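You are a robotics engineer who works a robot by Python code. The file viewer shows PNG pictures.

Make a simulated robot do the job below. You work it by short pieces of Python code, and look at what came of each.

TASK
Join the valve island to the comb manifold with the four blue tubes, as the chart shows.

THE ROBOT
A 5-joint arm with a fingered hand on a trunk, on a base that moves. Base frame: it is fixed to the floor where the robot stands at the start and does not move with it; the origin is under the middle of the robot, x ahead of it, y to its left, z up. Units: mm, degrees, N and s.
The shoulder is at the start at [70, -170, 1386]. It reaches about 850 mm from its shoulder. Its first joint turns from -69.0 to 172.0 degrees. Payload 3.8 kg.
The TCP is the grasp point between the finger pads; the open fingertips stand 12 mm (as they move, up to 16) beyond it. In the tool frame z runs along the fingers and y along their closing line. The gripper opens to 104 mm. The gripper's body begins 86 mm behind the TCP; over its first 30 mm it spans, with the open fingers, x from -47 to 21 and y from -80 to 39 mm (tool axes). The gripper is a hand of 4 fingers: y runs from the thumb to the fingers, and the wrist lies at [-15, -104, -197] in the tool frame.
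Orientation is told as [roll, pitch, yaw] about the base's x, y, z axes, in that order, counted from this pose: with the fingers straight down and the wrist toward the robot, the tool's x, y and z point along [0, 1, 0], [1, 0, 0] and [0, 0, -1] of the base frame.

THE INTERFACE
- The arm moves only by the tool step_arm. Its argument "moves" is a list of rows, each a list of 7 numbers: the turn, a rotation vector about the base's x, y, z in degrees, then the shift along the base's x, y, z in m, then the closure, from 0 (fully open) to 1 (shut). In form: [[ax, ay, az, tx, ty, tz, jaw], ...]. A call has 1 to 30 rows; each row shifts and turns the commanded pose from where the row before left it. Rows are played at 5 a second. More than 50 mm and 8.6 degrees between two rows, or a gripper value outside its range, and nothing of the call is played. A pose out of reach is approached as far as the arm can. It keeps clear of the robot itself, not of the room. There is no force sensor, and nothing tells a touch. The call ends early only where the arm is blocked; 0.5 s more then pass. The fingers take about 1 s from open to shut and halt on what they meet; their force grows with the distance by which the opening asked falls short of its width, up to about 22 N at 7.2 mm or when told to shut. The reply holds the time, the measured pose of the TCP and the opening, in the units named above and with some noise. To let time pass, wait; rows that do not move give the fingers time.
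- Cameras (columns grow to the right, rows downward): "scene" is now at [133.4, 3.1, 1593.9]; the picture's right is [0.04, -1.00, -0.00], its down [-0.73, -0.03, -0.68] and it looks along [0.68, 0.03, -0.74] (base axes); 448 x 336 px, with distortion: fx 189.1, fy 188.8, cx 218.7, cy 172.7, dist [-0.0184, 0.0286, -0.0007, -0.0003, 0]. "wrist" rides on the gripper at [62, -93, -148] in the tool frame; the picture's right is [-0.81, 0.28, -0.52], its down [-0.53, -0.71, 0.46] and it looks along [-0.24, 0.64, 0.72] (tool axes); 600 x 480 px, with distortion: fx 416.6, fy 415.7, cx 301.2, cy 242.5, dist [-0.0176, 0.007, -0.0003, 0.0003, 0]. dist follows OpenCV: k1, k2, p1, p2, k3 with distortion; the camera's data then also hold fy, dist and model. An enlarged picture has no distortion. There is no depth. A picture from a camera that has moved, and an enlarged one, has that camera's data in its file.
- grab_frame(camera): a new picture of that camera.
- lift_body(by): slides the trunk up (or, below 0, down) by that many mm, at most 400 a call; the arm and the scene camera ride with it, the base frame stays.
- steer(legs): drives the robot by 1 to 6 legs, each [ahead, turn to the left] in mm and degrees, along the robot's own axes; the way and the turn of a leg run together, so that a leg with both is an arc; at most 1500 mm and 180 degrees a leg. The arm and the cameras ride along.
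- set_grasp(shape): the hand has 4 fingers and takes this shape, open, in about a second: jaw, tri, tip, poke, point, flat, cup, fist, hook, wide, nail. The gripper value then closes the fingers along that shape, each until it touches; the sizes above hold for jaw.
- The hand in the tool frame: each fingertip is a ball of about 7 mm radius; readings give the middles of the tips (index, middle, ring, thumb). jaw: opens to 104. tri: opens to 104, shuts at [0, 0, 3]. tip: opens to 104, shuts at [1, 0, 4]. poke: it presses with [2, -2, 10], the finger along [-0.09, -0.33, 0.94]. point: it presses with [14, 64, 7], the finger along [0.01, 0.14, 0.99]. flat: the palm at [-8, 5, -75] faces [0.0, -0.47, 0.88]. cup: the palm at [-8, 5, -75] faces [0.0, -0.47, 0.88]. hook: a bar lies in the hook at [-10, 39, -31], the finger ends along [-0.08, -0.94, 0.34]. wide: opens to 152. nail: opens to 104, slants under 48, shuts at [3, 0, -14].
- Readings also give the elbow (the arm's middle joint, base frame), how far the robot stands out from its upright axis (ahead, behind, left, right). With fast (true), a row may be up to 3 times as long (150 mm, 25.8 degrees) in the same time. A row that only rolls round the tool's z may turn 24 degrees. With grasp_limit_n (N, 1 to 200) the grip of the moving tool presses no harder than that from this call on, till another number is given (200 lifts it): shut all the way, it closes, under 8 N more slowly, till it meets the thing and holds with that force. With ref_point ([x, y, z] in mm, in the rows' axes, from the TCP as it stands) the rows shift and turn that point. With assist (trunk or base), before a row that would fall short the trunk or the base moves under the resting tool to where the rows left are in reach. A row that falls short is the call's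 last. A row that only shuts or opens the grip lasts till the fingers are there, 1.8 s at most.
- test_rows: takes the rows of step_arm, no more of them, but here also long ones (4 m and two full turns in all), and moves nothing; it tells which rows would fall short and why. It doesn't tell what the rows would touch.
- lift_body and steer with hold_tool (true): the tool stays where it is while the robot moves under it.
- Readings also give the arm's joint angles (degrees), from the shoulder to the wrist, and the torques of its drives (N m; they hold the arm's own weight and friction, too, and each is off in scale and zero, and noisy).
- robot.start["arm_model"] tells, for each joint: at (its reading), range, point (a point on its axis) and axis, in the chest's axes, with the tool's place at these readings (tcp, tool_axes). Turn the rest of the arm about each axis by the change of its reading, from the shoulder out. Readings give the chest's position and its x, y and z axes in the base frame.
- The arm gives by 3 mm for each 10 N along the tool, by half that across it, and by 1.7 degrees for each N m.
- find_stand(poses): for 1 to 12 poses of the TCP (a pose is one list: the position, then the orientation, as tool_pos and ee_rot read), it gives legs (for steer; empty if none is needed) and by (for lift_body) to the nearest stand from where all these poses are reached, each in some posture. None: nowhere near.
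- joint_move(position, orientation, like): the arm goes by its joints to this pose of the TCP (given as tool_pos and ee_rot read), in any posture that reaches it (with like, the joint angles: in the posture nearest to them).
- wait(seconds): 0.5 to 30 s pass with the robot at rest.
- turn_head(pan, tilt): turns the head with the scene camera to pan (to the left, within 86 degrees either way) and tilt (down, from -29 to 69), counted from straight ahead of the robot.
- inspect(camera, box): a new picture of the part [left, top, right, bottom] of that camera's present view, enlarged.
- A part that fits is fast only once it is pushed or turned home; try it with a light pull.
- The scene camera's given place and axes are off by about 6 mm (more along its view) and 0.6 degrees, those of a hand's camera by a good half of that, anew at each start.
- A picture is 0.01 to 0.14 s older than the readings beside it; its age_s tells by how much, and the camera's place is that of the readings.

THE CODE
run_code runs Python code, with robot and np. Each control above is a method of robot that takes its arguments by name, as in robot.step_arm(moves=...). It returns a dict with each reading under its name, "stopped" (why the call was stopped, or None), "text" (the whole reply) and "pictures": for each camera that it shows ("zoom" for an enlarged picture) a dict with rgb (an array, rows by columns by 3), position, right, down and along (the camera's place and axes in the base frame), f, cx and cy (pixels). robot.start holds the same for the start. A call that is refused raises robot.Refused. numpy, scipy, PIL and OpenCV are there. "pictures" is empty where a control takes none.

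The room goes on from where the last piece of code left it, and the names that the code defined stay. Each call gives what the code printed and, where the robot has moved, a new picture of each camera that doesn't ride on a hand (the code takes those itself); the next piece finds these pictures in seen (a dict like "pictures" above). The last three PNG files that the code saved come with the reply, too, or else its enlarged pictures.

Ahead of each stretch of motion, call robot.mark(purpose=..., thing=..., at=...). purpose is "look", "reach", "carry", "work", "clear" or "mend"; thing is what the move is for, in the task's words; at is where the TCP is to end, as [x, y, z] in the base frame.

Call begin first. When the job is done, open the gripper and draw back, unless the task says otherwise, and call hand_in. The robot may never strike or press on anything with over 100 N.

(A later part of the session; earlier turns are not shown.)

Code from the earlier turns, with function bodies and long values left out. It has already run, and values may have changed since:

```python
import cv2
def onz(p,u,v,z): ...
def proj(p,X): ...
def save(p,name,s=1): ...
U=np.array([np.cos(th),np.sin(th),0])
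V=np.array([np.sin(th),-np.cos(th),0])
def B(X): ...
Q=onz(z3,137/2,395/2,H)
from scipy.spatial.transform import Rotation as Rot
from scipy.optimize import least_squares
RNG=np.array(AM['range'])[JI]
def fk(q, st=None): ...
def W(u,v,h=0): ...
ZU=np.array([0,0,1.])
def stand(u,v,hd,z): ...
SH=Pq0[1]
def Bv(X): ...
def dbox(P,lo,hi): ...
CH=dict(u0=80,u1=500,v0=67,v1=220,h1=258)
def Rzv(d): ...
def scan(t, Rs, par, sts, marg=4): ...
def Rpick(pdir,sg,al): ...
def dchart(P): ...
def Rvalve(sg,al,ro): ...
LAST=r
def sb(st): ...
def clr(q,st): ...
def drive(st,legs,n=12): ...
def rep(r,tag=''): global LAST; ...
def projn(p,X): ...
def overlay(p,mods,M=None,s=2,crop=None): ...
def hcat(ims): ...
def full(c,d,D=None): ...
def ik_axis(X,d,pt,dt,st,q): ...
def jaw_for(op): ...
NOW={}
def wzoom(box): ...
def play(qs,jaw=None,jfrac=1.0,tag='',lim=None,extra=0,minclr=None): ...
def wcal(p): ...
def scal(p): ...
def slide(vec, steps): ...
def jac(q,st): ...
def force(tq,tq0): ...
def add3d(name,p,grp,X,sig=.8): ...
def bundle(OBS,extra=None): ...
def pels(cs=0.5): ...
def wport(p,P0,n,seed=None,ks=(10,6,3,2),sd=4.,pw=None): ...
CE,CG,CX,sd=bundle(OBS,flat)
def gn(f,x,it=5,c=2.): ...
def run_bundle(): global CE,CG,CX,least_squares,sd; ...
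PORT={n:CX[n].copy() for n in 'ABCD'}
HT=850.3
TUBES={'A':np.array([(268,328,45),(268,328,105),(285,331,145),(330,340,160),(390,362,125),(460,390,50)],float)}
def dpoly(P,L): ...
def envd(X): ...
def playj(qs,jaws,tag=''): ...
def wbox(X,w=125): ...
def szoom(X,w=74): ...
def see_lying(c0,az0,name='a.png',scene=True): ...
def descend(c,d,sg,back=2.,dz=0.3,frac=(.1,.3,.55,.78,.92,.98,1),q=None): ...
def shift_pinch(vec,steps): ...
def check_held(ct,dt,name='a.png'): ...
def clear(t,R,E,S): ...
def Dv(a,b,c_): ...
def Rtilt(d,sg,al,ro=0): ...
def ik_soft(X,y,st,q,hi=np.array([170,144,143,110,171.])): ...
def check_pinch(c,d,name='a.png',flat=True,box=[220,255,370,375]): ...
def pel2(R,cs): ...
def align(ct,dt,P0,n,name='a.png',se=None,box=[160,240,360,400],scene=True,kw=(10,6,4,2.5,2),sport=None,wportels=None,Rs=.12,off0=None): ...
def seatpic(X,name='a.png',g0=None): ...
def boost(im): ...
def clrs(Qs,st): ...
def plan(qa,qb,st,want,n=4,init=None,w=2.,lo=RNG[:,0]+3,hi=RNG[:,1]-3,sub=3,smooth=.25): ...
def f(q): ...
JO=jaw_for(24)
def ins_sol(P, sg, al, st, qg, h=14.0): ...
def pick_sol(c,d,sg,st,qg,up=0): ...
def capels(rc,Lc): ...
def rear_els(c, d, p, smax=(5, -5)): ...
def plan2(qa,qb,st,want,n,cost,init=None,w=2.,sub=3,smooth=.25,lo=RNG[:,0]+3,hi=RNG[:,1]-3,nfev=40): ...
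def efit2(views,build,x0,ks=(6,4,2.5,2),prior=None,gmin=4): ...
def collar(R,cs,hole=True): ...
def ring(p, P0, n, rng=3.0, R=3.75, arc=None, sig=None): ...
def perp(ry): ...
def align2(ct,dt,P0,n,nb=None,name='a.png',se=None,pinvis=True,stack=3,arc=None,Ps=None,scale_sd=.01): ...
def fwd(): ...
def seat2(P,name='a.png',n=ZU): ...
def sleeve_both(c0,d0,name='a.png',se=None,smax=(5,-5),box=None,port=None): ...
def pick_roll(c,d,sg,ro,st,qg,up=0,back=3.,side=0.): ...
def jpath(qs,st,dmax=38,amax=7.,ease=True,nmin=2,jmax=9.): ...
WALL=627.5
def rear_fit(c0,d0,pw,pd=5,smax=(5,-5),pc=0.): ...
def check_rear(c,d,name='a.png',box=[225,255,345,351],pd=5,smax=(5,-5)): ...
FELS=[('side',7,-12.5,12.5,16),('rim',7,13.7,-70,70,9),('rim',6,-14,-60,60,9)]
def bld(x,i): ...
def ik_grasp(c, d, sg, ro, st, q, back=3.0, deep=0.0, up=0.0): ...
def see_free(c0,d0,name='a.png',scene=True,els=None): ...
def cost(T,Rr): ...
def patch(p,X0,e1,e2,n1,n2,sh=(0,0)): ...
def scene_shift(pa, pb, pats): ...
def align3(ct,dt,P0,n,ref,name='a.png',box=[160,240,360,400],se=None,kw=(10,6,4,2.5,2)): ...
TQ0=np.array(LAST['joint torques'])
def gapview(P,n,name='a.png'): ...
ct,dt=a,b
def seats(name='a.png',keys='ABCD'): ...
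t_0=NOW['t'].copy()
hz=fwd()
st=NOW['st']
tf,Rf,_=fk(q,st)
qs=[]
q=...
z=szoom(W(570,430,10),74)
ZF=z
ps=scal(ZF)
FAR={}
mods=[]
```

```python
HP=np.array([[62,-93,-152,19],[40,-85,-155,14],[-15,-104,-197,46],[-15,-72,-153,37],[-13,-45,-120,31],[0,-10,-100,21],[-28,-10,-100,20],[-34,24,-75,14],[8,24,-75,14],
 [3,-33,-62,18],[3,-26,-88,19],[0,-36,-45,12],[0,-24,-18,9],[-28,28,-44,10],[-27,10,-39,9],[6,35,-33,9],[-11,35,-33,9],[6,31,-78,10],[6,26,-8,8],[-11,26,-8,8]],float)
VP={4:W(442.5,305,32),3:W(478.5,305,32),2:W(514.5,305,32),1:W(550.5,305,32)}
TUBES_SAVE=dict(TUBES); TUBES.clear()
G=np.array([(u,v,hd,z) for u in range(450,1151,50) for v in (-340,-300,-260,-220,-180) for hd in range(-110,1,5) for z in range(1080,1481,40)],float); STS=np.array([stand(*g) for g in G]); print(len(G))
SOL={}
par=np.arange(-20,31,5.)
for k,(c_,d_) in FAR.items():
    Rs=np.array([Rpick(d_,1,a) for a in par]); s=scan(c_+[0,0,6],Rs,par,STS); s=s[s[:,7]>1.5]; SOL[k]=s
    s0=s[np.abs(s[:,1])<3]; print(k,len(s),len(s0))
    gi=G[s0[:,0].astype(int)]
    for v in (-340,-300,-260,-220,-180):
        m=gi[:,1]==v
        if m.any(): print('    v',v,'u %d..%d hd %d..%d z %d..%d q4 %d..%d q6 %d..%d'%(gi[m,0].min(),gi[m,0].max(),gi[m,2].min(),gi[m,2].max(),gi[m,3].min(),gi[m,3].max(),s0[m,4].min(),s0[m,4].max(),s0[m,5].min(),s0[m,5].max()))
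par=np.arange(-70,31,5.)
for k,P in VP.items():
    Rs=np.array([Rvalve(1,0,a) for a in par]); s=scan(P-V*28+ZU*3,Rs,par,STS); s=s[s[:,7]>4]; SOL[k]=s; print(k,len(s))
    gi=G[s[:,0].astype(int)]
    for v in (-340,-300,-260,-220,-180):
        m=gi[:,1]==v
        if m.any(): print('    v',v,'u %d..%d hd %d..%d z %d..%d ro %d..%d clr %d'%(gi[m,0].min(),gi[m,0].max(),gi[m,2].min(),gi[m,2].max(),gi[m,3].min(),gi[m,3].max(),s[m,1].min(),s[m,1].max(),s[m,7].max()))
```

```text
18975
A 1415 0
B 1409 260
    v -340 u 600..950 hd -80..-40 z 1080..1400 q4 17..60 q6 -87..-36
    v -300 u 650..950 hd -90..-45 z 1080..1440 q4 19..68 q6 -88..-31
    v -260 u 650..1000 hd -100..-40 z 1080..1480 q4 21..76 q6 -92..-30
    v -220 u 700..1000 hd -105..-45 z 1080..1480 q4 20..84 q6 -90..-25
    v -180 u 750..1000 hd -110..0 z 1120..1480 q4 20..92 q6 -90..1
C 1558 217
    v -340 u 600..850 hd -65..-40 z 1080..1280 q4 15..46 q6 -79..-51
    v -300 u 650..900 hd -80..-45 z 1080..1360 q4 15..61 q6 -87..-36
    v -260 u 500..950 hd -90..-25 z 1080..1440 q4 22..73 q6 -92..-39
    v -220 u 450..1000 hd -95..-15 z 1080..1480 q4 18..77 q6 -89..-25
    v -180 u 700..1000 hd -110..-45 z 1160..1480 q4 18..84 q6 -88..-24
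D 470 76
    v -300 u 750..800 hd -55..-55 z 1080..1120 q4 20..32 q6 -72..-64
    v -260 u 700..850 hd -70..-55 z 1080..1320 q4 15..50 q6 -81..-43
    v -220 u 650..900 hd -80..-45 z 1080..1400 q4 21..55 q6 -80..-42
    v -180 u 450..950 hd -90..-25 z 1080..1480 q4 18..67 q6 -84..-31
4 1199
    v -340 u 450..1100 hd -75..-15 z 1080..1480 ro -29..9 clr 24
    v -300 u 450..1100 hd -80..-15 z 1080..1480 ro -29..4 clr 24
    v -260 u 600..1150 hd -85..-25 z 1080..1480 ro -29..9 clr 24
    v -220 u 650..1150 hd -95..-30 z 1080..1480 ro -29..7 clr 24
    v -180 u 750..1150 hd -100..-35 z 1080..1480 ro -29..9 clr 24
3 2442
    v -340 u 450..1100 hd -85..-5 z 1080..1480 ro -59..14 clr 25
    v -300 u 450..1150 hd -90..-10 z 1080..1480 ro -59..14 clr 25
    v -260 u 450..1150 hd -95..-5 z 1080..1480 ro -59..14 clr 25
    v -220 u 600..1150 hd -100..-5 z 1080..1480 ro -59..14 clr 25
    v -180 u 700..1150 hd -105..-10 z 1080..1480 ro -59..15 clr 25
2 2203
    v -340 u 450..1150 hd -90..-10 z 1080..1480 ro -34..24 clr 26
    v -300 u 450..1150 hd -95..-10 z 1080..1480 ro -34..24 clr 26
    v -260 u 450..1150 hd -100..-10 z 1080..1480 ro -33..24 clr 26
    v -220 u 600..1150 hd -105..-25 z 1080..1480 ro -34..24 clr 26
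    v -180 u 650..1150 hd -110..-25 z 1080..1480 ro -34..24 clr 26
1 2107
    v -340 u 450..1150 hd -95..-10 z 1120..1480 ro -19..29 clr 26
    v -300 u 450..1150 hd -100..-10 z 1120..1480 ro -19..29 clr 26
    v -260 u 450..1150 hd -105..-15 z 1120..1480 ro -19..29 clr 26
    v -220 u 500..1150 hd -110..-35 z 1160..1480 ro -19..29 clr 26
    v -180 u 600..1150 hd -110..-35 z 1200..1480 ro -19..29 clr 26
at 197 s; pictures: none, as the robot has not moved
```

```python
GT=np.array([-1.,0,3.5])   # where the sleeve's middle lies in the three-finger grip
def solve_z(X,R,uvh,q,z):
    def f(x): t,Rr,_=fk(x[:5],stand(*uvh,x[5])); return np.r_[t+Rr@GT-X,200*Rot.from_matrix(Rr@R.T).as_rotvec()]
    s=least_squares(f,np.r_[q,z],bounds=(np.r_[RNG[:,0]+3,1000],np.r_[RNG[:,1]-3,1484])); return s.x[:5],s.x[5],float(np.linalg.norm(s.fun))
def port_sol(P,st,q,gap=14):
    q,e=ik_axis(P-V*gap,V,GT+[28,0,0],np.array([1.,0,0]),st,q); R=fk(q,st)[1]; return q,e,np.degrees(np.arctan2(R[:,2]@U,-R[2,2]))
print(Bv(Q+Rvalve(1,0,-20)[:,2]))
MAP={'B':4,'D':3,'A':2,'C':1}
def seed(k,uvh):
    s=SOL[k]; gi=G[s[:,0].astype(int)]; dd=np.abs((gi[:,:3]-uvh)*[1,1,6]).sum(1)+np.abs(s[:,1]+(0 if k in MAP else 10))*6; i=dd.argmin(); return s[i,2:7],gi[i,3]
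def evalstand(uvh,verbose=True):
    out=[]
    for k,p in MAP.items():
        c_,d_=FAR[k]; q,z=seed(k,uvh); q,z,e=solve_z(c_+[0,0,2.3],Rpick(d_,1,0),uvh,q,z); st=stand(*uvh,z)
        qp,ep,ro=port_sol(VP[p],st,seed(p,uvh)[0]); out.append((k,e,z,q,clr(q,st),ep,ro,qp,clr(qp,st)))
        if verbose: print('  ',k,'e %.1f z %.0f'%(e,z),q.round(),clr(q,st).round()[1:6],'| port e %.1f ro %.0f'%(ep,ro),qp.round(),clr(qp,st).round()[[0,2,3,5]])
    return out
for v in (-260,-220):
  for u in (750,800,850):
    for hd in (-55,-62,-70):
        print(u,v,hd); evalstand(np.array([u,v,hd],float))
```

```text
.  47.  84. 273. 116.] | port e 42.8 ro -16 [ -10.   51.  107. -114.  115.] [ 22.   1.  30. 102.]
   A e 24.6 z 1231 [-63. 134. 100. -26. 158.] [182.  76.  25. 338.  24.] | port e 64.4 ro -12 [ -10.   51.  113. -114.  116.] [11.  5. 24. 84.]
   C e 0.0 z 1397 [ 42.  30.  19. -34.  37.] [ 80.  81.  50. 291. 106.] | port e 0.0 ro 0 [  -1.   33.   92. -108.  113.] [45. 63. 38. 81.]
800 -260 -70
   B e 0.0 z 1362 [ 26.  27.  58. -58.  43.] [140.  26.  10. 229. 109.] | port e 0.0 ro -3 [   3.   39.   89. -104.  104.] [ 47.  -8.  38. 168.]
   D e 5.0 z 1138 [ 62.  31.  38. -68.  26.] [ 27.  14.  43. 269.  90.] | port e 87.7 ro -15 [  -2.   56.  119. -114.  104.] [  5. -26.  15. 132.]
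   A e 33.7 z 1178 [-57. 144. 101. -20. 161.] [186.  57.  10. 321.  41.] | port e 80.1 ro -6 [   0.   47.  118. -114.  104.] [  4.  -7.  21. 112.]
   C e 0.0 z 1290 [ 39.  25.  51. -61.  33.] [ 80.  41.  50. 291.  92.] | port e 32.4 ro 5 [   5.   33.  106. -114.  104.] [22. 35. 34. 97.]
850 -260 -55
   B e 12.4 z 1466 [ 32.  37.   5. -16.  51.] [143.  92.   6. 234.  97.] | port e 0.0 ro -14 [-10.  43.  64. -83. 122.] [ 48.  20.  37. 128.]
   D e 11.9 z 1000 [ 78.  54.  29. -78.  15.] [ 16.  78.  15. 281.  10.] | port e 161.3 ro -51 [ -11.   84.   93. -114.   97.] [ -7. -64. -56.  68.]
   A e 15.6 z 1271 [-63. 114.  96. -27. 144.] [183.  81.  31. 345.  13.] | port e 42.4 ro -26 [ -21.   56.  103. -114.  125.] [16. 36. 29. 41.]
   C e 16.9 z 1408 [ 42.  38.   5. -23.  41.] [ 83. 130.  47. 297.  81.] | port e 0.0 ro -12 [ -10.   41.   87. -105.  122.] [49. 83. 37. 33.]
850 -260 -62
   B e 4.9 z 1453 [ 38.  33.   5. -19.  43.] [141.  83.   9. 231. 104.] | port e 0.0 ro -9 [ -5.  41.  68. -84. 114.] [ 49.  17.  37. 148.]
   D e 2.9 z 1000 [ 76.  46.  35. -79.  16.] [ 23.  67.   7. 275.  25.] | port e 135.3 ro -45 [  -7.   83.  107. -114.   97.] [  2. -48. -44.  93.]
   A e 17.5 z 1243 [-63. 127.  97. -24. 151.] [182.  84.  30. 343.  16.] | port e 46.5 ro -19 [ -12.   54.  108. -114.  116.] [19. 28. 28. 61.]
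   C e 7.8 z 1387 [ 48.  33.   5. -26.  33.] [ 81. 116.  49. 294.  93.] | port e 0.0 ro -5 [  -3.   38.   91. -106.  114.] [48. 80. 37. 59.]
850 -260 -70
   B e 0.0 z 1431 [ 36.  28.  23. -32.  39.] [140.  59.  10. 229. 109.] | port e 0.0 ro -2 [  3.  38.  72. -87. 104.] [ 46.  -2.  38. 171.]
   D e 1.2 z 1121 [ 68.  35.  27. -64.  21.] [ 26.  46.  53. 272.  53.] | port e 77.5 ro -23 [  -4.   63.  116. -114.  103.] [ 10. -17.  13. 109.]
   A e 16.3 z 1214 [-63. 142.  96. -20. 159.] [181.  92.  31. 344.  15.] | port e 50.8 ro -10 [  -0.   49.  111. -114.  103.] [22. 19. 28. 88.]
   C e 0.0 z 1362 [ 50.  26.  14. -34.  28.] [ 80.  92.  50. 291. 103.] | port e 0.0 ro 2 [   5.   34.   93. -109.  104.] [44. 68. 38. 89.]
750 -220 -55
   B e 0.0 z 1462 [  7.  33.  56. -47.  65.] [140.   9.  10. 229. 109.] | port e 0.0 ro -9 [-15.  37.  84. -96. 126.] [ 49.  -2.  37. 146.]
   D e 0.2 z 1382 [ 47.  37.   5. -29.  43.] [ 25.  75.  94. 273. 158.] | port e 2.8 ro -12 [ -15.   40.  100. -114.  125.] [ 47.  11.  37. 101.]
   A e 1.7 z 1484 [  5.  23.  65. -40.  40.] [180.  72.  41. 354.  -2.] | port e 0.0 ro -1 [-11.  31.  84. -96. 125.] [ 46.  36.  38. 109.]
   C e 0.0 z 1443 [ 22.  31.  40. -41.  53.] [ 80.  42.  50. 291. 114.] | port e 0.0 ro -0 [ -10.   30.   94. -106.  124.] [45. 51. 38. 80.]
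750 -220 -62
   B e 0.0 z 1398 [ 11.  31.  70. -60.  57.] [140.  -6.  10. 229. 109.] | port e 0.0 ro -7 [ -11.   38.   96. -107.  118.] [ 48. -13.  37. 155.]
   D e 0.0 z 1343 [ 40.  32.  32. -48.  42.] [ 25.   2.  82. 273. 149.] | port e 16.6 ro -6 [ -11.   39.  107. -114.  118.] [ 37.  -4.  38. 125.]
   A e 30.7 z 1230 [-63. 140. 109. -35. 164.] [182.  75.  22. 330.  31.] | port e 81.2 ro -4 [ -18.   47.  126. -114.  125.] [ -3.  -8.  31. 108.]
   C e 0.0 z 1365 [ 24.  28.  60. -59.  46.] [ 80.   8.  50. 291. 114.] | port e 13.3 ro 4 [  -6.   31.  107. -114.  117.] [34. 31. 38. 94.]
750 -220 -70
   B e 0.0 z 1275 [ 20.  27.  87. -82.  46.] [140. -31.  10. 229. 109.] | port e 37.8 ro -5 [  -7.   42.  114. -114.  109.] [ 24. -27.  36. 170.]
   D e 2.6 z 1136 [ 50.  29.  62. -83.  32.] [ 25. -12.  10. 213. 127.] | port e 110.6 ro -7 [ -11.   55.  132. -114.  114.] [-11. -37.  18. 154.]
   A e 0.0 z 1338 [ 14.  13.  89. -69.  21.] [180.  56.  40. 340.  -1.] | port e 16.5 ro 7 [  -1.   30.  108. -114.  108.] [ 31.   5.  37. 139.]
   C e 0.2 z 1111 [ 43.  25.  85. -98.  32.] [ 80.  -0.  -2. 222. 111.] | port e 133.2 ro 8 [  -6.   44.  139. -114.  115.] [-58. -26.  25. 121.]
800 -220 -55
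   B e 5.3 z 1484 [  9.  35.  43. -36.  64.] [141.  38.   8. 231. 104.] | port e 0.0 ro -11 [-16.  39.  74. -87. 126.] [ 49.  14.  37. 140.]
   D e 11.9 z 1370 [ 46.  40.   5. -29.  42.] [ 26.  94.  90. 278. 135.] | port e 0.3 ro -19 [ -19.   45.   99. -114.  126.] [45. 23. 37. 78.]
   A e 20.3 z 1268 [-63. 118. 108. -38. 148.] [183.  74.  27. 341.  19.] | port e 65.3 ro -18 [ -29.   54.  116. -114.  134.] [ 4.  7. 31. 65.]
   C e 1.7 z 1466 [ 37.  33.   5. -18.  45.] [ 80. 117.  49. 291. 105.] | port e 0.0 ro -3 [-12.  33.  87. -99. 125.] [47. 72. 37. 66.]
800 -220 -62
   B e 0.0 z 1465 [ 15.  31.  47. -41.  55.] [140.  30.  10. 229. 109.] | port e 0.0 ro -6 [-11.  38.  79. -90. 118.] [ 48.   1.  37. 158.]
   D e 0.9 z 1348 [ 53.  35.   5. -31.  35.] [ 25.  75.  93. 273. 148.] | port e 4.0 ro -12 [ -12.   43.  103. -114.  118.] [ 46.  17.  37. 102.]
   A e 22.5 z 1243 [-63. 132. 108. -34. 156.] [182.  80.  26. 339.  22.] | port e 67.5 ro -12 [ -20.   52.  121. -114.  124.] [ 8.  2. 30. 83.]
   C e 0.0 z 1439 [ 30.  29.  31. -36.  43.] [ 80.  70.  50. 291. 109.] | port e 0.0 ro 2 [  -7.   31.   92. -102.  117.] [44. 61. 38. 87.]
800 -220 -70
   B e 0.0 z 1387 [ 17.  28.  66. -58.  47.] [140.  17.  10. 229. 109.] | port e 0.0 ro -4 [  -5.   38.   94. -103.  109.] [ 47.  -8.  37. 166.]
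   D e 0.0 z 1287 [ 47.  29.  35. -54.  34.] [ 25.  14.  76. 273. 116.] | port e 28.5 ro -6 [  -6.   43.  111. -114.  109.] [ 30.  -2.  37. 128.]
   A e 27.9 z 1205 [-60. 144. 108. -29. 161.] [184.  70.  16. 328.  34.] | port e 76.3 ro -5 [  -9.   48.  125. -114.  112.] [  3.  -2.  28. 108.]
   C e 0.0 z 1341 [ 30.  25.  58. -59.  37.] [ 80.  34.  50. 291. 108.] | port e 12.5 ro 5 [  -1.   31.  107. -114.  108.] [ 34.  40.  38. 100.]
850 -220 -55
   B e 13.9 z 1484 [ 10.  37.  35. -29.  64.] [141.  63.   3. 233.  97.] | port e 0.0 ro -14 [-17.  41.  68. -82. 126.] [ 48.  20.  37. 129.]
   D e 23.7 z 1350 [ 46.  44.   5. -29.  41.] [ 26. 114.  87. 283. 112.] | port e 0.0 ro -26 [ -23.   50.   97. -114.  128.] [42. 39. 34. 59.]
   A e 11.5 z 1284 [-63. 111. 104. -34. 141.] [182.  83.  33. 347.   9.] | port e 46.3 ro -25 [ -29.   55.  109. -114.  133.] [13. 30. 32. 43.]
   C e 13.1 z 1459 [ 35.  36.   5. -17.  45.] [ 83. 133.  46. 295.  88.] | port e 0.0 ro -9 [-15.  37.  85. -98. 126.] [49. 81. 37. 46.]
850 -220 -62
   B e 6.1 z 1484 [ 20.  32.  29. -28.  52.] [140.  64.   8. 231. 104.] | port e 0.0 ro -8 [-10.  39.  69. -81. 118.] [ 49.  13.  37. 151.]
   D e 12.0 z 1325 [ 54.  39.   5. -33.  33.] [ 24.  95.  90. 279. 122.] | port e 4.6 ro -19 [ -16.   49.  102. -114.  120.] [42. 28. 37. 78.]
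   A e 14.5 z 1257 [-63. 124. 105. -32. 148.] [182.  85.  31. 345.  13.] | port e 50.4 ro -19 [ -22.   55.  114. -114.  124.] [15. 22. 31. 60.]
   C e 5.8 z 1444 [ 41.  31.   5. -20.  37.] [ 81. 123.  49. 293.  98.] | port e 0.0 ro -3 [-10.  35.  89. -98. 118.] [46. 79. 38. 69.]
850 -220 -70
   B e 0.0 z 1463 [ 25.  27.  35. -34.  44.] [140.  52.  10. 229. 109.] | port e 0.0 ro -2 [ -4.  37.  74. -83. 108.] [ 46.  -3.  38. 172.]
   D e 0.0 z 1295 [ 60.  32.   6. -36.  26.] [ 25.  71.  89. 273. 123.] | port e 11.2 ro -11 [  -7.   46.  106. -114.  109.] [ 42.  20.  38. 106.]
   A e 14.4 z 1230 [-63. 140. 104. -28. 157.] [181.  94.  32. 345.  13.] | port e 53.2 ro -12 [ -10.   50.  118. -114.  111.] [19. 16. 31. 83.]
   C e 0.0 z 1422 [ 40.  25.  20. -30.  33.] [ 80.  93.  50. 291. 105.] | port e 0.0 ro 4 [  -3.   31.   92. -100.  108.] [43. 67. 38. 95.]
at 197 s; pictures: none, as the robot has not moved
```

```python
US=np.arange(650,1001,25); VS=np.array([-320,-300,-280,-260,-240,-220,-200,-180]); HS=np.arange(-85,-39,3); ZS=np.arange(1080,1481,20)
G=np.array([(u,v,hd,z) for u in US for v in VS for hd in HS for z in ZS],float); STS=np.array([stand(*g) for g in G]); print(len(G))
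def scan2(t,Rs,par):
    s=scan(t,Rs,par,STS,marg=5)
    if len(s)==0: return s,None
    s=s[s[:,4]>12]; C_=np.zeros((len(s),7))
    for i0 in range(0,len(s),1): pass
    sts=STS[s[:,0].astype(int)]; k=np.clip(np.round((s[:,1]-par[0])/(par[1]-par[0])).astype(int),0,len(par)-1)
    S_=np.einsum('mij,j->mi',Rzv(sts[:,2]),SH)+np.c_[sts[:,:2],sts[:,3]]; E_=Q+s[:,9:10]*U+s[:,10:11]*V+s[:,11:12]*ZU
    return s,clear(np.tile(t,(len(s),1)),Rs[k],E_,S_)
SOL={}
par=np.arange(-12,13,2.)
for k,(c_,d_) in FAR.items(): SOL[k]=scan2(c_+[0,0,6],np.array([Rpick(d_,1,a) for a in par]),par); print(k,len(SOL[k][0]))
par=np.arange(-44,21,2.)
for k,P in VP.items(): SOL[k]=scan2(P-V*40+ZU*3,np.array([Rvalve(1,0,a) for a in par]),par); print(k,len(SOL[k][0]))
key=lambda g:tuple(g[:3].astype(int))
BEST={}
for k,(s,C_) in SOL.items():
    m=C_[:,[2,3,4,5]].min(1) if k not in('A','B') else (np.minimum(C_[:,2],C_[:,5]) if k=='B' else np.minimum(C_[:,2],C_[:,5]+20))
    ok=(np.abs(s[:,1])<2.1) if k in MAP else np.ones(len(s),bool)
    d={}
    for i in np.nonzero(ok)[0]:
        g=G[int(s[i,0])]; d.setdefault(key(g),[]).append((m[i],g[3],s[i,1]))
    BEST[k]=d
rows_=[]
for kk in set(BEST['B']):
    sc=[max([x[0] for x in BEST[k].get(kk,[(-99,0,0)])]) for k in ['B',4,'D',3,'A',2,'C',1]]; rows_.append((min(sc),kk,sc))
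rows_.sort(key=lambda r:-r[0])
for r_ in rows_[:15]: print(r_[1],np.round(r_[2]))
rows_.sort(key=lambda r:-min(r[2][:2]+r[2][3:]))
print('without D')
for r_ in rows_[:15]: print(r_[1],np.round(r_[2]))
```

```text
40320
A 15408
B 12080
C 12032
D 6812
4 14833
3 13290
2 11680
1 10088
(np.int64(700), np.int64(-300), np.int64(-49)) [23.  4.  6. 21. 15. 37. 42. 37.]
(np.int64(675), np.int64(-300), np.int64(-46)) [15.  1.  2. 20. 20. 37. 45. 37.]
(np.int64(750), np.int64(-260), np.int64(-58)) [17. -1. 14. 17. 15. 37. 49. 37.]
(np.int64(725), np.int64(-300), np.int64(-55)) [20. -1.  2. 19. 15. 37. 48. 37.]
(np.int64(725), np.int64(-280), np.int64(-55)) [14. -2. 11. 19. 15. 36. 42. 37.]
(np.int64(700), np.int64(-300), np.int64(-52)) [13. -2.  1. 18. 20. 36. 38. 37.]
(np.int64(700), np.int64(-280), np.int64(-52)) [ 5. -3.  6. 14. 20. 35. 29. 37.]
(np.int64(775), np.int64(-260), np.int64(-64)) [20. -3. 21. 15. 15. 37. 48. 38.]
(np.int64(725), np.int64(-260), np.int64(-55)) [ 7. -3.  8. 15. 20. 33. 34. 37.]
(np.int64(725), np.int64(-240), np.int64(-55)) [ 1. -4. 11. 12. 20. 30. 28. 37.]
(np.int64(675), np.int64(-300), np.int64(-49)) [ 5. -3. -4. 14. 20. 35. 26. 37.]
(np.int64(700), np.int64(-260), np.int64(-52)) [-3. -4.  7. 11. 20. 31. 21. 37.]
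(np.int64(775), np.int64(-180), np.int64(-61)) [-0. -5. 54. 14. 15. 31. 24. 37.]
(np.int64(750), np.int64(-280), np.int64(-61)) [17. -5.  8. 14. 15. 35. 44. 38.]
(np.int64(775), np.int64(-220), np.int64(-64)) [10. -6. 20. 14. 15. 31. 34. 38.]
without D
(np.int64(675), np.int64(-320), np.int64(-46)) [20.  5. -7. 25. 15. 37. 43. 37.]
(np.int64(700), np.int64(-300), np.int64(-49)) [23.  4.  6. 21. 15. 37. 42. 37.]
(np.int64(650), np.int64(-320), np.int64(-43)) [ 19.   3. -17.  21.  20.  36.  32.  37.]
(np.int64(750), np.int64(-240), np.int64(-55)) [ 16.   3. -99.  19.  15.  37.  50.  37.]
(np.int64(725), np.int64(-240), np.int64(-49)) [ 17.   2. -99.  21.  15.  36.  50.  37.]
(np.int64(700), np.int64(-260), np.int64(-46)) [ 20.   2. -99.  23.  15.  36.  50.  37.]
(np.int64(725), np.int64(-260), np.int64(-52)) [ 16.   1. -99.  18.  15.  37.  50.  37.]
(np.int64(750), np.int64(-220), np.int64(-52)) [ 16.   1. -99.  22.  15.  36.  50.  37.]
(np.int64(650), np.int64(-280), np.int64(-40)) [ 16.   1. -99.  24.  20.  36.  50.  36.]
(np.int64(700), np.int64(-280), np.int64(-49)) [ 16.   1. -99.  20.  15.  37.  46.  37.]
(np.int64(675), np.int64(-300), np.int64(-46)) [15.  1.  2. 20. 20. 37. 45. 37.]
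(np.int64(675), np.int64(-260), np.int64(-43)) [ 13.   0. -99.  20.  20.  36.  50.  36.]
(np.int64(750), np.int64(-220), np.int64(-55)) [  8.  -0. -99.  16.  15.  37.  48.  37.]
(np.int64(650), np.int64(-300), np.int64(-43)) [  9.  -1. -99.  20.  20.  36.  35.  37.]
(np.int64(725), np.int64(-220), np.int64(-49)) [  7.  -1. -99.  17.  20.  36.  45.  37.]
at 197 s; pictures: none, as the robot has not moved
```

```python
allk=set(BEST[4])|set(BEST['D'])
def top(keys,n=12):
    rows_=[]
    for kk in allk:
        b=[max(BEST[k].get(kk,[(-99,0,0)])) for k in keys]; rows_.append((min(x[0]+(15 if k=='A' else 0) for x,k in zip(b,keys)),kk,b))
    rows_.sort(key=lambda r:-r[0])
    for r_ in rows_[:n]: print([int(x) for x in r_[1]],' '.join('%s:%.0f(z%d %.0f)'%(k,*x) for k,x in zip(keys,r_[2])))
top([4]); print(); top(['B',4]); print(); top(['D',3,'A',2,'C',1]); print(CH)
def who(q,st,col):
    t,R,P=fk(q,st); hp=t+HP[:,:3]@R.T; s=np.linspace(0,1,7)[:,None]; ap=np.vstack([hp[2]+s*(P[2]-hp[2]),P[2]+s*(P[1]-P[2])]); rr=np.r_[HP[:,3],[47,50,50,52,55,62,75],[75,65,60,60,60,65,70]]
    pts=np.vstack([hp,ap]); e=envd(pts)[:,col]-rr; i=np.argsort(e)[:3]; return [(int(j),round(float(e[j])),B(pts[j]).round().tolist()) for j in i]
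st=stand(700,-300,-49,1480); q,e,ro=port_sol(VP[4],st,np.array([-10,40,70,-85,120.]),12); print(q,ro,who(q,st,2),len(HP))
```

```text
[925, -300, -46] 4:24(z1440 -25)
[950, -300, -61] 4:24(z1320 -25)
[925, -200, -67] 4:24(z1320 -26)
[800, -320, -43] 4:24(z1420 -26)
[1000, -220, -76] 4:24(z1220 -27)
[875, -300, -49] 4:24(z1400 -27)
[875, -200, -52] 4:24(z1420 -27)
[1000, -240, -67] 4:24(z1320 -27)
[825, -200, -49] 4:24(z1420 -26)
[875, -220, -43] 4:24(z1480 -27)
[825, -220, -46] 4:24(z1440 -26)
[900, -220, -58] 4:24(z1380 -26)

[925, -180, -79] B:88(z1480 -2) 4:18(z1280 -15)
[900, -200, -73] B:84(z1480 -2) 4:18(z1380 -11)
[825, -260, -61] B:68(z1460 -1) 4:16(z1440 -9)
[775, -260, -52] B:57(z1480 -2) 4:16(z1480 -11)
[925, -180, -82] B:76(z1460 -2) 4:15(z1340 -7)
[875, -200, -70] B:65(z1480 -2) 4:14(z1400 -10)
[825, -240, -61] B:62(z1480 -1) 4:14(z1440 -10)
[850, -240, -67] B:65(z1460 -1) 4:13(z1400 -9)
[850, -260, -67] B:67(z1440 -1) 4:13(z1380 -9)
[925, -200, -82] B:76(z1440 -2) 4:13(z1280 -9)
[900, -180, -76] B:70(z1480 -2) 4:13(z1360 -10)
[925, -220, -82] B:77(z1420 -2) 4:13(z1280 -7)

[775, -260, -64] D:21(z1260 1) 3:15(z1440 1) A:15(z1480 -2) 2:37(z1460 5) C:48(z1380 2) 1:38(z1480 9)
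[750, -260, -58] D:14(z1280 -2) 3:17(z1460 -2) A:15(z1480 -2) 2:37(z1480 2) C:49(z1400 1) 1:37(z1480 5)
[775, -180, -61] D:54(z1420 -0) 3:14(z1480 -1) A:15(z1440 -2) 2:31(z1460 1) C:24(z1440 1) 1:37(z1480 6)
[775, -220, -64] D:20(z1340 -0) 3:14(z1460 1) A:15(z1480 -1) 2:31(z1440 3) C:34(z1400 1) 1:38(z1480 8)
[775, -240, -64] D:18(z1300 -0) 3:14(z1440 -0) A:15(z1480 -2) 2:34(z1460 4) C:46(z1400 2) 1:38(z1480 9)
[750, -260, -61] D:12(z1280 1) 3:14(z1460 1) A:20(z1480 -1) 2:32(z1440 3) C:37(z1380 2) 1:38(z1480 8)
[775, -200, -64] D:31(z1380 0) 3:12(z1460 0) A:20(z1480 -0) 2:31(z1480 5) C:29(z1420 2) 1:38(z1480 8)
[750, -200, -58] D:35(z1400 -1) 3:11(z1480 -2) A:20(z1460 -0) 2:28(z1460 0) C:22(z1440 2) 1:37(z1480 5)
[725, -240, -55] D:11(z1340 -2) 3:12(z1480 -2) A:20(z1480 0) 2:30(z1440 -1) C:28(z1420 1) 1:37(z1480 5)
[800, -220, -70] D:29(z1320 2) 3:11(z1400 1) A:15(z1480 -2) 2:31(z1440 6) C:43(z1380 2) 1:38(z1460 11)
[750, -240, -61] D:11(z1320 0) 3:12(z1460 0) A:20(z1480 -0) 2:32(z1480 5) C:31(z1400 2) 1:38(z1480 8)
[725, -200, -52] D:51(z1420 -2) 3:11(z1480 -5) A:26(z1480 2) 2:30(z1460 -3) C:23(z1460 2) 1:37(z1480 2)
{'u0': 84, 'u1': 503, 'v0': 60, 'v1': 212, 'h1': 255}
[ -1.4  36.1  64.  -90.3 122.7] -7.43285206463827 [(22, 4, [542.0, 171.0, 260.0]), (21, 4, [557.0, 211.0, 239.0]), (13, 18, [421.0, 238.0, 83.0])] 20
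at 197 s; pictures: none, as the robot has not moved
```

```python
rows_=[]
for u in US:
  for v in VS:
    b=[]
    for k in ['B',4,'D',3,'A',2,'C',1]:
        cand=[(x[0]+(15 if k=='A' else 0),x[1],x[2],hd) for hd in HS for x in BEST[k].get((u,v,hd),[])]
        b.append(max(cand) if cand else (-99,0,0,0))
    rows_.append((min(x[0] for x in b),(u,v),b))
rows_.sort(key=lambda r:-r[0])
for r_ in rows_[:14]: print([int(x) for x in r_[1]],' '.join('%s:%.0f(z%d hd%d %.0f)'%(k,x[0],x[1],x[3],x[2]) for k,x in zip(['B',4,'D',3,'A',2,'C',1],r_[2])))
for uv in [(775,-240),(800,-220)]:
  print(uv)
  for k in ['B',4,'D',3,'A',2,'C',1]:
    print('  ',k,' '.join('hd%d:%.0f(z%d %.0f)'%(hd,*max(BEST[k][(uv[0],uv[1],hd)])) for hd in HS if (uv[0],uv[1],hd) in BEST[k] and -74<hd<-45))
```

```text
[750, -320] B:41(z1400 hd-55 -1) 4:24(z1420 hd-40 -26) D:39(z1080 hd-43 -1) 3:36(z1480 hd-49 -7) A:41(z1420 hd-73 2) 2:37(z1480 hd-58 4) C:50(z1320 hd-55 0) 1:38(z1480 hd-61 10)
[750, -300] B:49(z1440 hd-52 -1) 4:24(z1400 hd-43 -26) D:27(z1180 hd-52 -2) 3:36(z1480 hd-49 -8) A:41(z1460 hd-70 2) 2:37(z1480 hd-58 3) C:50(z1360 hd-55 0) 1:38(z1480 hd-61 9)
[775, -300] B:43(z1420 hd-58 -1) 4:24(z1440 hd-40 -27) D:29(z1120 hd-55 -1) 3:36(z1480 hd-52 -7) A:41(z1440 hd-76 1) 2:37(z1480 hd-61 5) C:52(z1340 hd-58 -1) 1:38(z1480 hd-64 10)
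[775, -280] B:39(z1440 hd-58 -1) 4:24(z1460 hd-40 -25) D:32(z1220 hd-58 -1) 3:36(z1480 hd-52 -8) A:41(z1460 hd-76 1) 2:37(z1480 hd-61 4) C:52(z1340 hd-61 -2) 1:38(z1480 hd-64 9)
[800, -300] B:44(z1400 hd-64 0) 4:24(z1460 hd-40 -25) D:52(z1120 hd-52 -2) 3:36(z1480 hd-55 -6) A:41(z1400 hd-85 2) 2:37(z1480 hd-64 6) C:52(z1300 hd-64 -1) 1:38(z1480 hd-67 11)
[800, -280] B:51(z1440 hd-61 -0) 4:24(z1460 hd-40 -26) D:37(z1180 hd-61 -1) 3:36(z1480 hd-55 -7) A:41(z1440 hd-85 2) 2:37(z1480 hd-64 5) C:52(z1360 hd-61 -2) 1:38(z1480 hd-67 10)
[800, -260] B:48(z1460 hd-61 0) 4:24(z1440 hd-43 -27) D:34(z1240 hd-64 -1) 3:36(z1480 hd-55 -7) A:41(z1460 hd-85 2) 2:37(z1480 hd-64 4) C:52(z1360 hd-64 -2) 1:38(z1480 hd-67 10)
[800, -240] B:51(z1480 hd-58 -1) 4:24(z1480 hd-40 -26) D:28(z1280 hd-67 0) 3:36(z1480 hd-52 -11) A:41(z1480 hd-82 1) 2:37(z1480 hd-64 3) C:52(z1420 hd-61 -1) 1:38(z1480 hd-67 9)
[800, -220] B:39(z1480 hd-58 -2) 4:24(z1480 hd-40 -26) D:49(z1340 hd-64 -1) 3:36(z1480 hd-52 -11) A:41(z1480 hd-82 2) 2:37(z1480 hd-64 3) C:50(z1460 hd-58 -1) 1:38(z1460 hd-70 11)
[800, -200] B:30(z1480 hd-58 -2) 4:24(z1480 hd-40 -26) D:37(z1360 hd-70 2) 3:36(z1480 hd-49 -15) A:41(z1480 hd-82 2) 2:37(z1480 hd-64 3) C:52(z1480 hd-55 -2) 1:38(z1460 hd-70 10)
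[825, -280] B:56(z1420 hd-64 -2) 4:24(z1420 hd-46 -26) D:49(z1140 hd-61 -1) 3:36(z1480 hd-58 -5) A:35(z1440 hd-85 -0) 2:37(z1480 hd-67 6) C:52(z1320 hd-67 -2) 1:38(z1460 hd-70 10)
[825, -260] B:68(z1460 hd-61 -1) 4:24(z1480 hd-40 -26) D:48(z1220 hd-64 -2) 3:36(z1480 hd-58 -6) A:35(z1460 hd-85 -0) 2:37(z1480 hd-67 5) C:52(z1380 hd-64 -2) 1:38(z1480 hd-70 10)
[825, -240] B:62(z1480 hd-61 -1) 4:24(z1480 hd-40 -27) D:41(z1260 hd-67 -2) 3:36(z1480 hd-58 -7) A:35(z1480 hd-85 0) 2:37(z1480 hd-67 4) C:52(z1380 hd-67 -2) 1:38(z1480 hd-70 10)
[825, -220] B:47(z1480 hd-64 -0) 4:24(z1460 hd-43 -27) D:40(z1300 hd-73 2) 3:36(z1480 hd-58 -8) A:35(z1480 hd-85 0) 2:37(z1480 hd-67 4) C:52(z1400 hd-67 -2) 1:38(z1480 hd-70 9)
(775, -240)
   B hd-73:-3(z1300 2) hd-70:6(z1360 2) hd-67:11(z1400 2) hd-64:16(z1420 1) hd-61:21(z1460 2) hd-58:31(z1480 2) hd-55:36(z1480 -1)
   4 hd-73:-25(z1380 2) hd-70:-15(z1360 -2) hd-67:-10(z1380 -4) hd-64:-6(z1400 -6) hd-61:-1(z1440 -6) hd-58:4(z1460 -8) hd-55:7(z1480 -9) hd-52:12(z1480 -12) hd-49:18(z1460 -17) hd-46:22(z1460 -20)
   D hd-70:9(z1100 1) hd-67:9(z1280 1) hd-64:18(z1300 -0)
   3 hd-73:-4(z1400 7) hd-70:3(z1380 3) hd-67:9(z1440 3) hd-64:14(z1440 -0) hd-61:19(z1460 -2) hd-58:24(z1480 -3) hd-55:27(z1480 -6) hd-52:34(z1480 -9) hd-49:36(z1480 -12) hd-46:36(z1480 -15)
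   A hd-73:26(z1480 1) hd-70:20(z1480 0) hd-67:20(z1480 -1) hd-64:15(z1480 -2)
   2 hd-73:17(z1400 10) hd-70:23(z1420 8) hd-67:28(z1440 6) hd-64:34(z1460 4) hd-61:37(z1480 3) hd-58:37(z1480 -0) hd-55:36(z1480 -3) hd-52:36(z1480 -6) hd-49:36(z1480 -9) hd-46:36(z1480 -13)
   C hd-73:10(z1120 1) hd-70:18(z1300 2) hd-67:32(z1360 2) hd-64:46(z1400 2) hd-61:48(z1420 1) hd-58:52(z1420 -1) hd-55:52(z1440 -2)
   1 hd-73:37(z1420 14) hd-70:38(z1400 11) hd-67:38(z1460 10) hd-64:38(z1480 9) hd-61:37(z1480 6) hd-58:37(z1480 3) hd-55:37(z1480 0) hd-52:36(z1480 -3) hd-49:36(z1480 -6) hd-46:36(z1480 -9)
(800, -220)
   B hd-73:16(z1380 2) hd-70:19(z1400 1) hd-67:20(z1420 -0) hd-64:27(z1460 1) hd-61:35(z1480 1) hd-58:39(z1480 -2)
   4 hd-73:-13(z1360 -2) hd-70:-8(z1380 -4) hd-67:-4(z1400 -6) hd-64:1(z1420 -8) hd-61:6(z1460 -7) hd-58:8(z1460 -10) hd-55:14(z1480 -11) hd-52:17(z1480 -14) hd-49:23(z1440 -22) hd-46:23(z1440 -25)
   D hd-73:12(z1120 -1) hd-70:29(z1320 2) hd-67:28(z1320 -1) hd-64:49(z1340 -1)
   3 hd-73:6(z1380 3) hd-70:11(z1400 1) hd-67:16(z1420 -1) hd-64:21(z1460 -1) hd-61:23(z1460 -4) hd-58:29(z1480 -6) hd-55:32(z1420 -14) hd-52:36(z1480 -11) hd-49:36(z1480 -14) hd-46:36(z1440 -22)
   A hd-73:20(z1480 -1) hd-70:15(z1480 -2)
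   2 hd-73:25(z1420 8) hd-70:31(z1440 6) hd-67:36(z1460 5) hd-64:37(z1480 3) hd-61:37(z1480 0) hd-58:37(z1480 -3) hd-55:36(z1480 -6) hd-52:36(z1480 -9) hd-49:36(z1480 -12) hd-46:36(z1480 -15)
   C hd-73:30(z1320 1) hd-70:43(z1380 2) hd-67:49(z1400 1) hd-64:50(z1420 -0) hd-61:50(z1440 -1) hd-58:50(z1460 -1)
   1 hd-73:38(z1400 11) hd-70:38(z1460 11) hd-67:38(z1480 9) hd-64:37(z1480 6) hd-61:37(z1480 3) hd-58:37(z1480 1) hd-55:37(z1480 -2) hd-52:36(z1480 -5) hd-49:36(z1480 -9) hd-46:33(z1480 -12)
at 197 s; pictures: none, as the robot has not moved
```

```python
def floormap(pics,ur=(-1000,1800),vr=(-1400,700),s=2.5,z=0.):
    us=np.arange(ur[0],ur[1],s); vs=np.arange(vr[0],vr[1],s); g=np.stack(np.meshgrid(us,vs),-1); X=Q+g[...,:1]*U+g[...,1:]*V; X[...,2]=z
    out=[]
    for p in pics:
        P=X.reshape(-1,3); dep=(P-p['position'])@p['along']; xy=projn(p,P); h,w=p['rgb'].shape[:2]
        r2=((P-p['position'])@p['right'])**2+((P-p['position'])@p['down'])**2
        ok=(dep>50)&(r2<dep**2*2.6); xy[~ok]=-10
        im=cv2.remap(p['rgb'],xy[:,0].reshape(X.shape[:2]).astype(np.float32),xy[:,1].reshape(X.shape[:2]).astype(np.float32),cv2.INTER_LINEAR)
        for u in range(-1000,ur[1],200): cv2.line(im,(int((u-ur[0])/s),0),(int((u-ur[0])/s),im.shape[0]),(255,255,0) if u==0 else (90,90,90),1)
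        for v in range(-1400,vr[1],200): cv2.line(im,(0,int((v-vr[0])/s)),(im.shape[1],int((v-vr[0])/s)),(255,255,0) if v==0 else (90,90,90),1)
        out.append(im)
    return out
S=scal(robot.grab_frame(camera='scene')['pictures']['scene'])
a,b=floormap([scal(robot.start['pictures']['scene']),S]); save(a,'a.png'); save(b,'b.png'); print(LAST['text'])
```

```text
time: 197.4
tool_pos: [631.7, -98.5, 954.0]
ee_rot: [-76.4, -0.6, 137.0]
opening: 23.6
shape: tip
fingertips: [[0.1, 19.3, 3.8], [-7.9, -3.7, -48.1], [-25.4, -6.7, -55.4], [0.3, -19.6, 2.9]]
joint angles: [-43.9, 45.3, 0.0, 78.2, 0.0, 53.4, -49.8]
joint torques: [-1.29, 9.23, 0.81, 1.94, 0.21, 0.81, 0.15]
elbow: [441.6, -401.1, 1245.9]
joints allow a turn about the tool's z of: [10.0, -20.0]
trunk travel left (down, up): [-893.0, 47.0]
robot x, y, heading: [140.0, -109.8, 56.2]
stands out: [299.0, 272.0, 309.0, 536.0]
chest position: [145.0, -111.3, 1438.6]
chest axes: [[0.5563, 0.831, 0.0], [-0.831, 0.5563, 0.0004], [0.0003, -0.0002, 1.0]]
head pan, tilt: [-44.0, 48.0]
at 197 s; pictures: a.png, b.png
```

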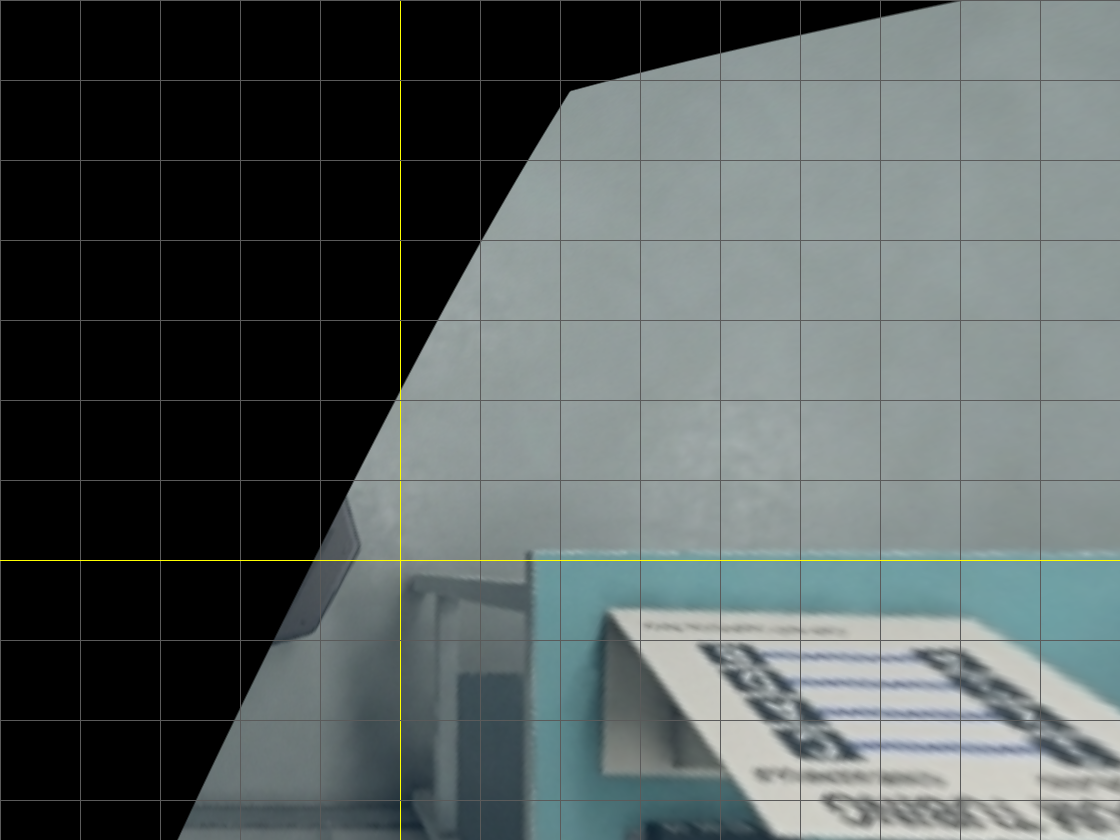

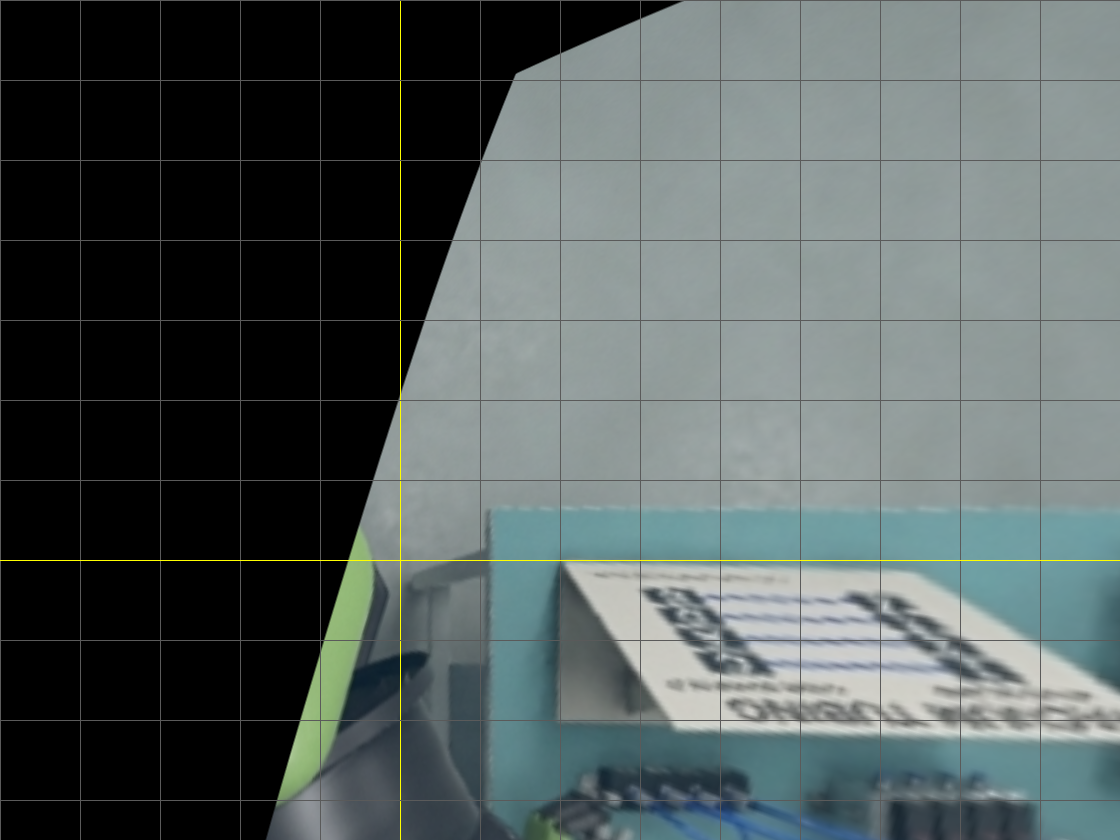

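```python
robot.mark(purpose='look',thing='the way round the bench to the valve island',at=[float(x) for x in NOW['t']])
r=robot.turn_head(pan=40,tilt=50); rep(r)
S=scal(robot.grab_frame(camera='scene')['pictures']['scene']); save(S,'a.png',2.5); save(floormap([S],ur=(-1000,1400))[0],'b.png')
```

```text
t=199.3 stop None tcpB [110.1 335.7  94.2] open 23.6 q [-43.8  45.3  78.1  53.5 -49.9] st [-322.6  111.6   27.3 1438.6] fk-err [ 1.6 -0.9 -0.1] 0.06
at 199 s; pictures: scene, a.png, b.png
```

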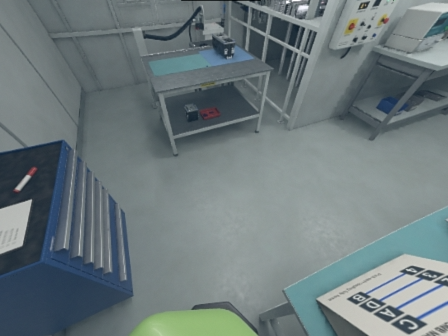

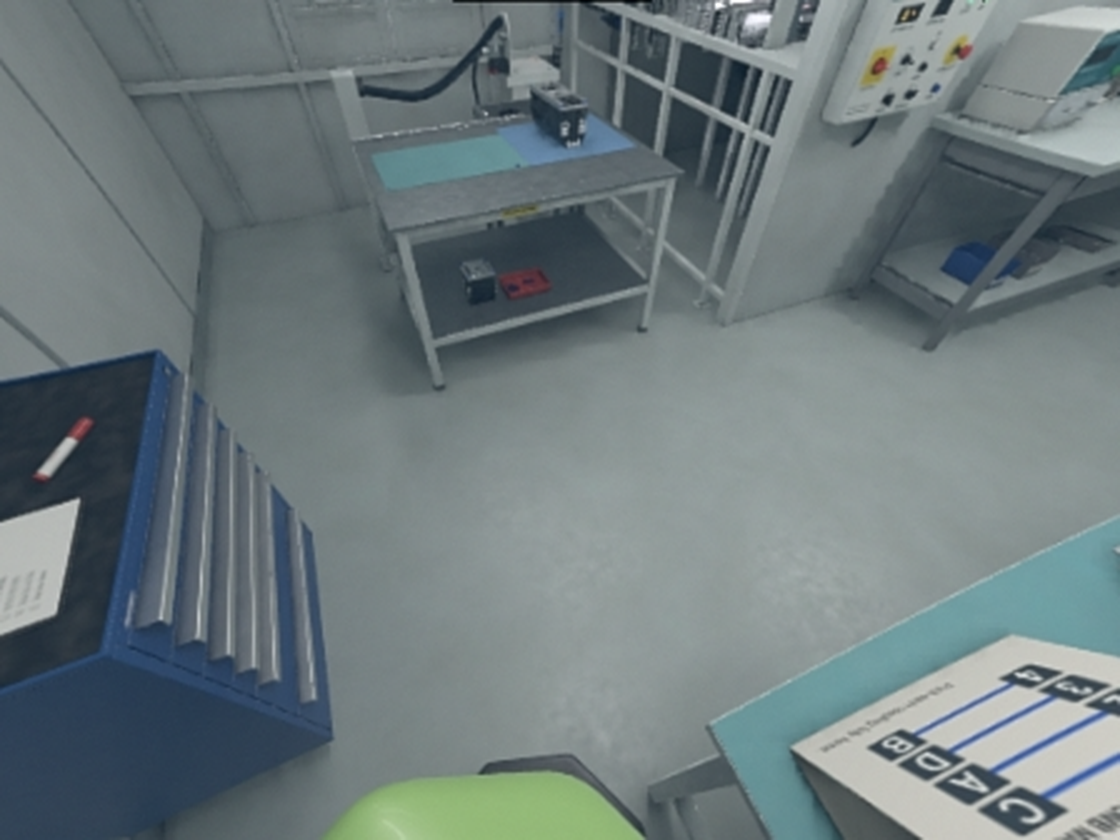

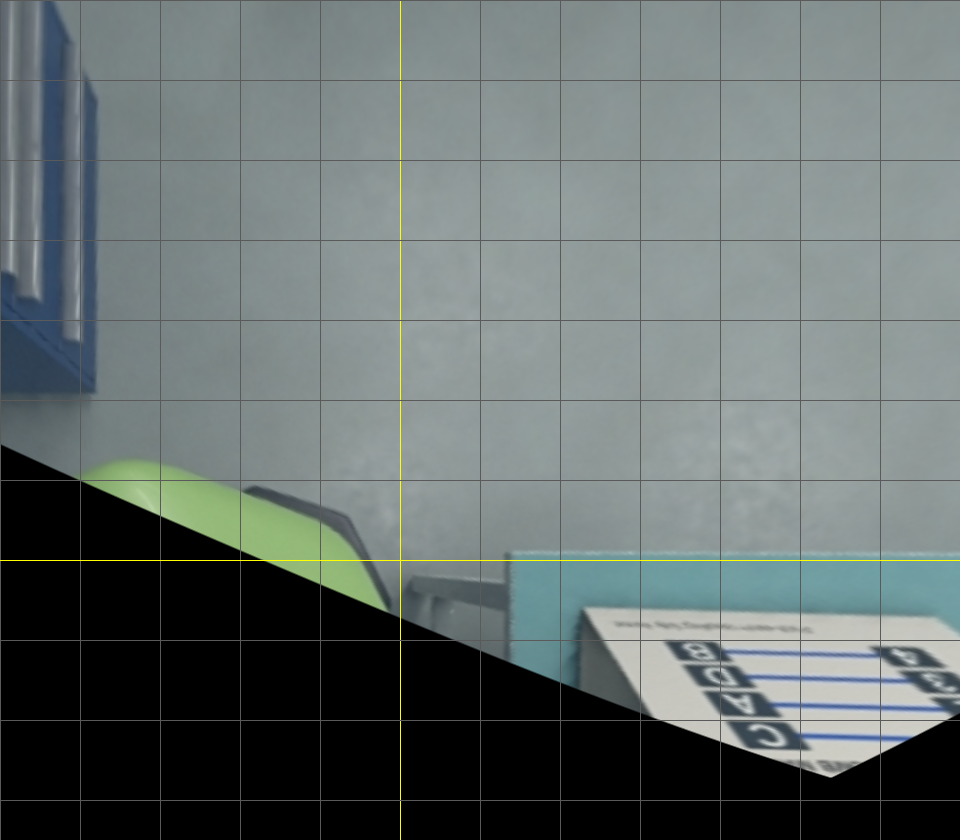

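```python
def envd(X):
    P=Bv(X); dt_=np.full(P.shape[:-1],999.)
    for L in TUBES.values(): dt_=np.minimum(dt_,dpoly(P,L)-5)
    return np.stack([dbox(P,[6,-5,-900],[3000,615,-9.7]),WALL-P[...,1],dchart(P),dbox(P,[402,322,-10],[600,378,88]),np.minimum(dbox(P,[134,307,-10],[293,349,28]),dbox(P,[151,319,0],[277,337,43])),np.minimum(dbox(P,[765,50,0],[1100,340,170]),dbox(P,[890,400,0],[1350,615,270])),dt_],-1)
TUBES.update(TUBES_SAVE); TUBES['D']=np.array([(160,328,45),(160,328,105),(180,340,135),(240,375,120),(330,440,50),(430,510,-5)],float)
st=NOW['st']; goal=np.array([810,-245,-60.])
def legs_end(L): return sb(drive(st,L,24)[-1])[:3]
def mk(x): return [[0,x[0]],[x[1],-x[2]],[x[3],0],[x[4],-(sb(st)[2]+x[0]-x[2]-goal[2])]]
for a0,ar,last in [(50,760,300),(55,800,300),(58,850,330)]:
    s=least_squares(lambda y:(legs_end(mk([a0,ar,y[0],y[1],last]))-goal)[:2],[80,500]); L=mk([a0,ar,s.x[0],s.x[1],last]); D_=drive(st,L); Db=np.array([sb(x) for x in D_])
    print(np.round(L).tolist(),'leg dist',np.hypot(Db[:,0]-35,Db[:,1]-40).min().round(),'min v',Db[:,1].min().round(),'cab',np.hypot(np.maximum(Db[:,0]+740,0),np.maximum(Db[:,1]+420,0)).min().round(),s.cost)
    for qt in ([25,30,120,-70,50],[20,30,125,-60,50],[30,35,115,-65,50]):
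        qt=np.array(qt,float); c_=np.array([clr(qt,x+[0,0,0,30]) for x in D_]); t,R,P=fk(qt,D_[-1]+[0,0,0,30]); print('    ',qt,c_.min(0).round(),B(t).round(),B(P[2]).round(),Bv(Q+R[:,2]).round(2).tolist())
```

```text
[[0.0, 50.0], [760.0, -73.0], [345.0, 0.0], [300.0, -64.0]] leg dist 294.0 min v -379.0 cab 604.0 2.1739744370442732e-23
     [ 25.  30. 120. -70.  50.] [289. 146.  26. 263. 257. 110. 185.] [841. 457. 490.] [627. 116. 355.] [0.36, 0.63, -0.69]
     [ 20.  30. 125. -60.  50.] [277. 175.  17. 266. 249. 101. 182.] [865. 429. 506.] [616.  96. 343.] [0.45, 0.67, -0.58]
     [ 30.  35. 115. -65.  50.] [317. 112.  53. 272. 275. 138. 195.] [814. 494. 539.] [612. 140. 383.] [0.31, 0.72, -0.62]
[[0.0, 55.0], [800.0, -81.0], [335.0, 0.0], [300.0, -61.0]] leg dist 315.0 min v -385.0 cab 587.0 6.462348535570529e-26
     [ 25.  30. 120. -70.  50.] [289. 146.  27. 263. 256. 111. 185.] [841. 457. 490.] [627. 116. 355.] [0.36, 0.63, -0.69]
     [ 20.  30. 125. -60.  50.] [277. 175.  16. 266. 249. 103. 182.] [865. 429. 506.] [616.  96. 343.] [0.45, 0.67, -0.58]
     [ 30.  35. 115. -65.  50.] [317. 112.  53. 272. 275. 138. 195.] [814. 494. 539.] [612. 140. 383.] [0.31, 0.72, -0.62]
[[0.0, 58.0], [850.0, -86.0], [289.0, 0.0], [330.0, -59.0]] leg dist 329.0 min v -408.0 cab 575.0 2.3264454728053903e-25
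     [ 25.  30. 120. -70.  50.] [289. 146.  26. 263. 256. 115. 184.] [841. 457. 490.] [627. 116. 355.] [0.36, 0.63, -0.69]
     [ 20.  30. 125. -60.  50.] [277. 175.  16. 266. 249. 111. 182.] [865. 429. 506.] [616.  96. 343.] [0.45, 0.67, -0.58]
     [ 30.  35. 115. -65.  50.] [317. 112.  54. 272. 275. 140. 195.] [814. 494. 539.] [612. 140. 383.] [0.31, 0.72, -0.62]
at 199 s; pictures: none, as the robot has not moved
```

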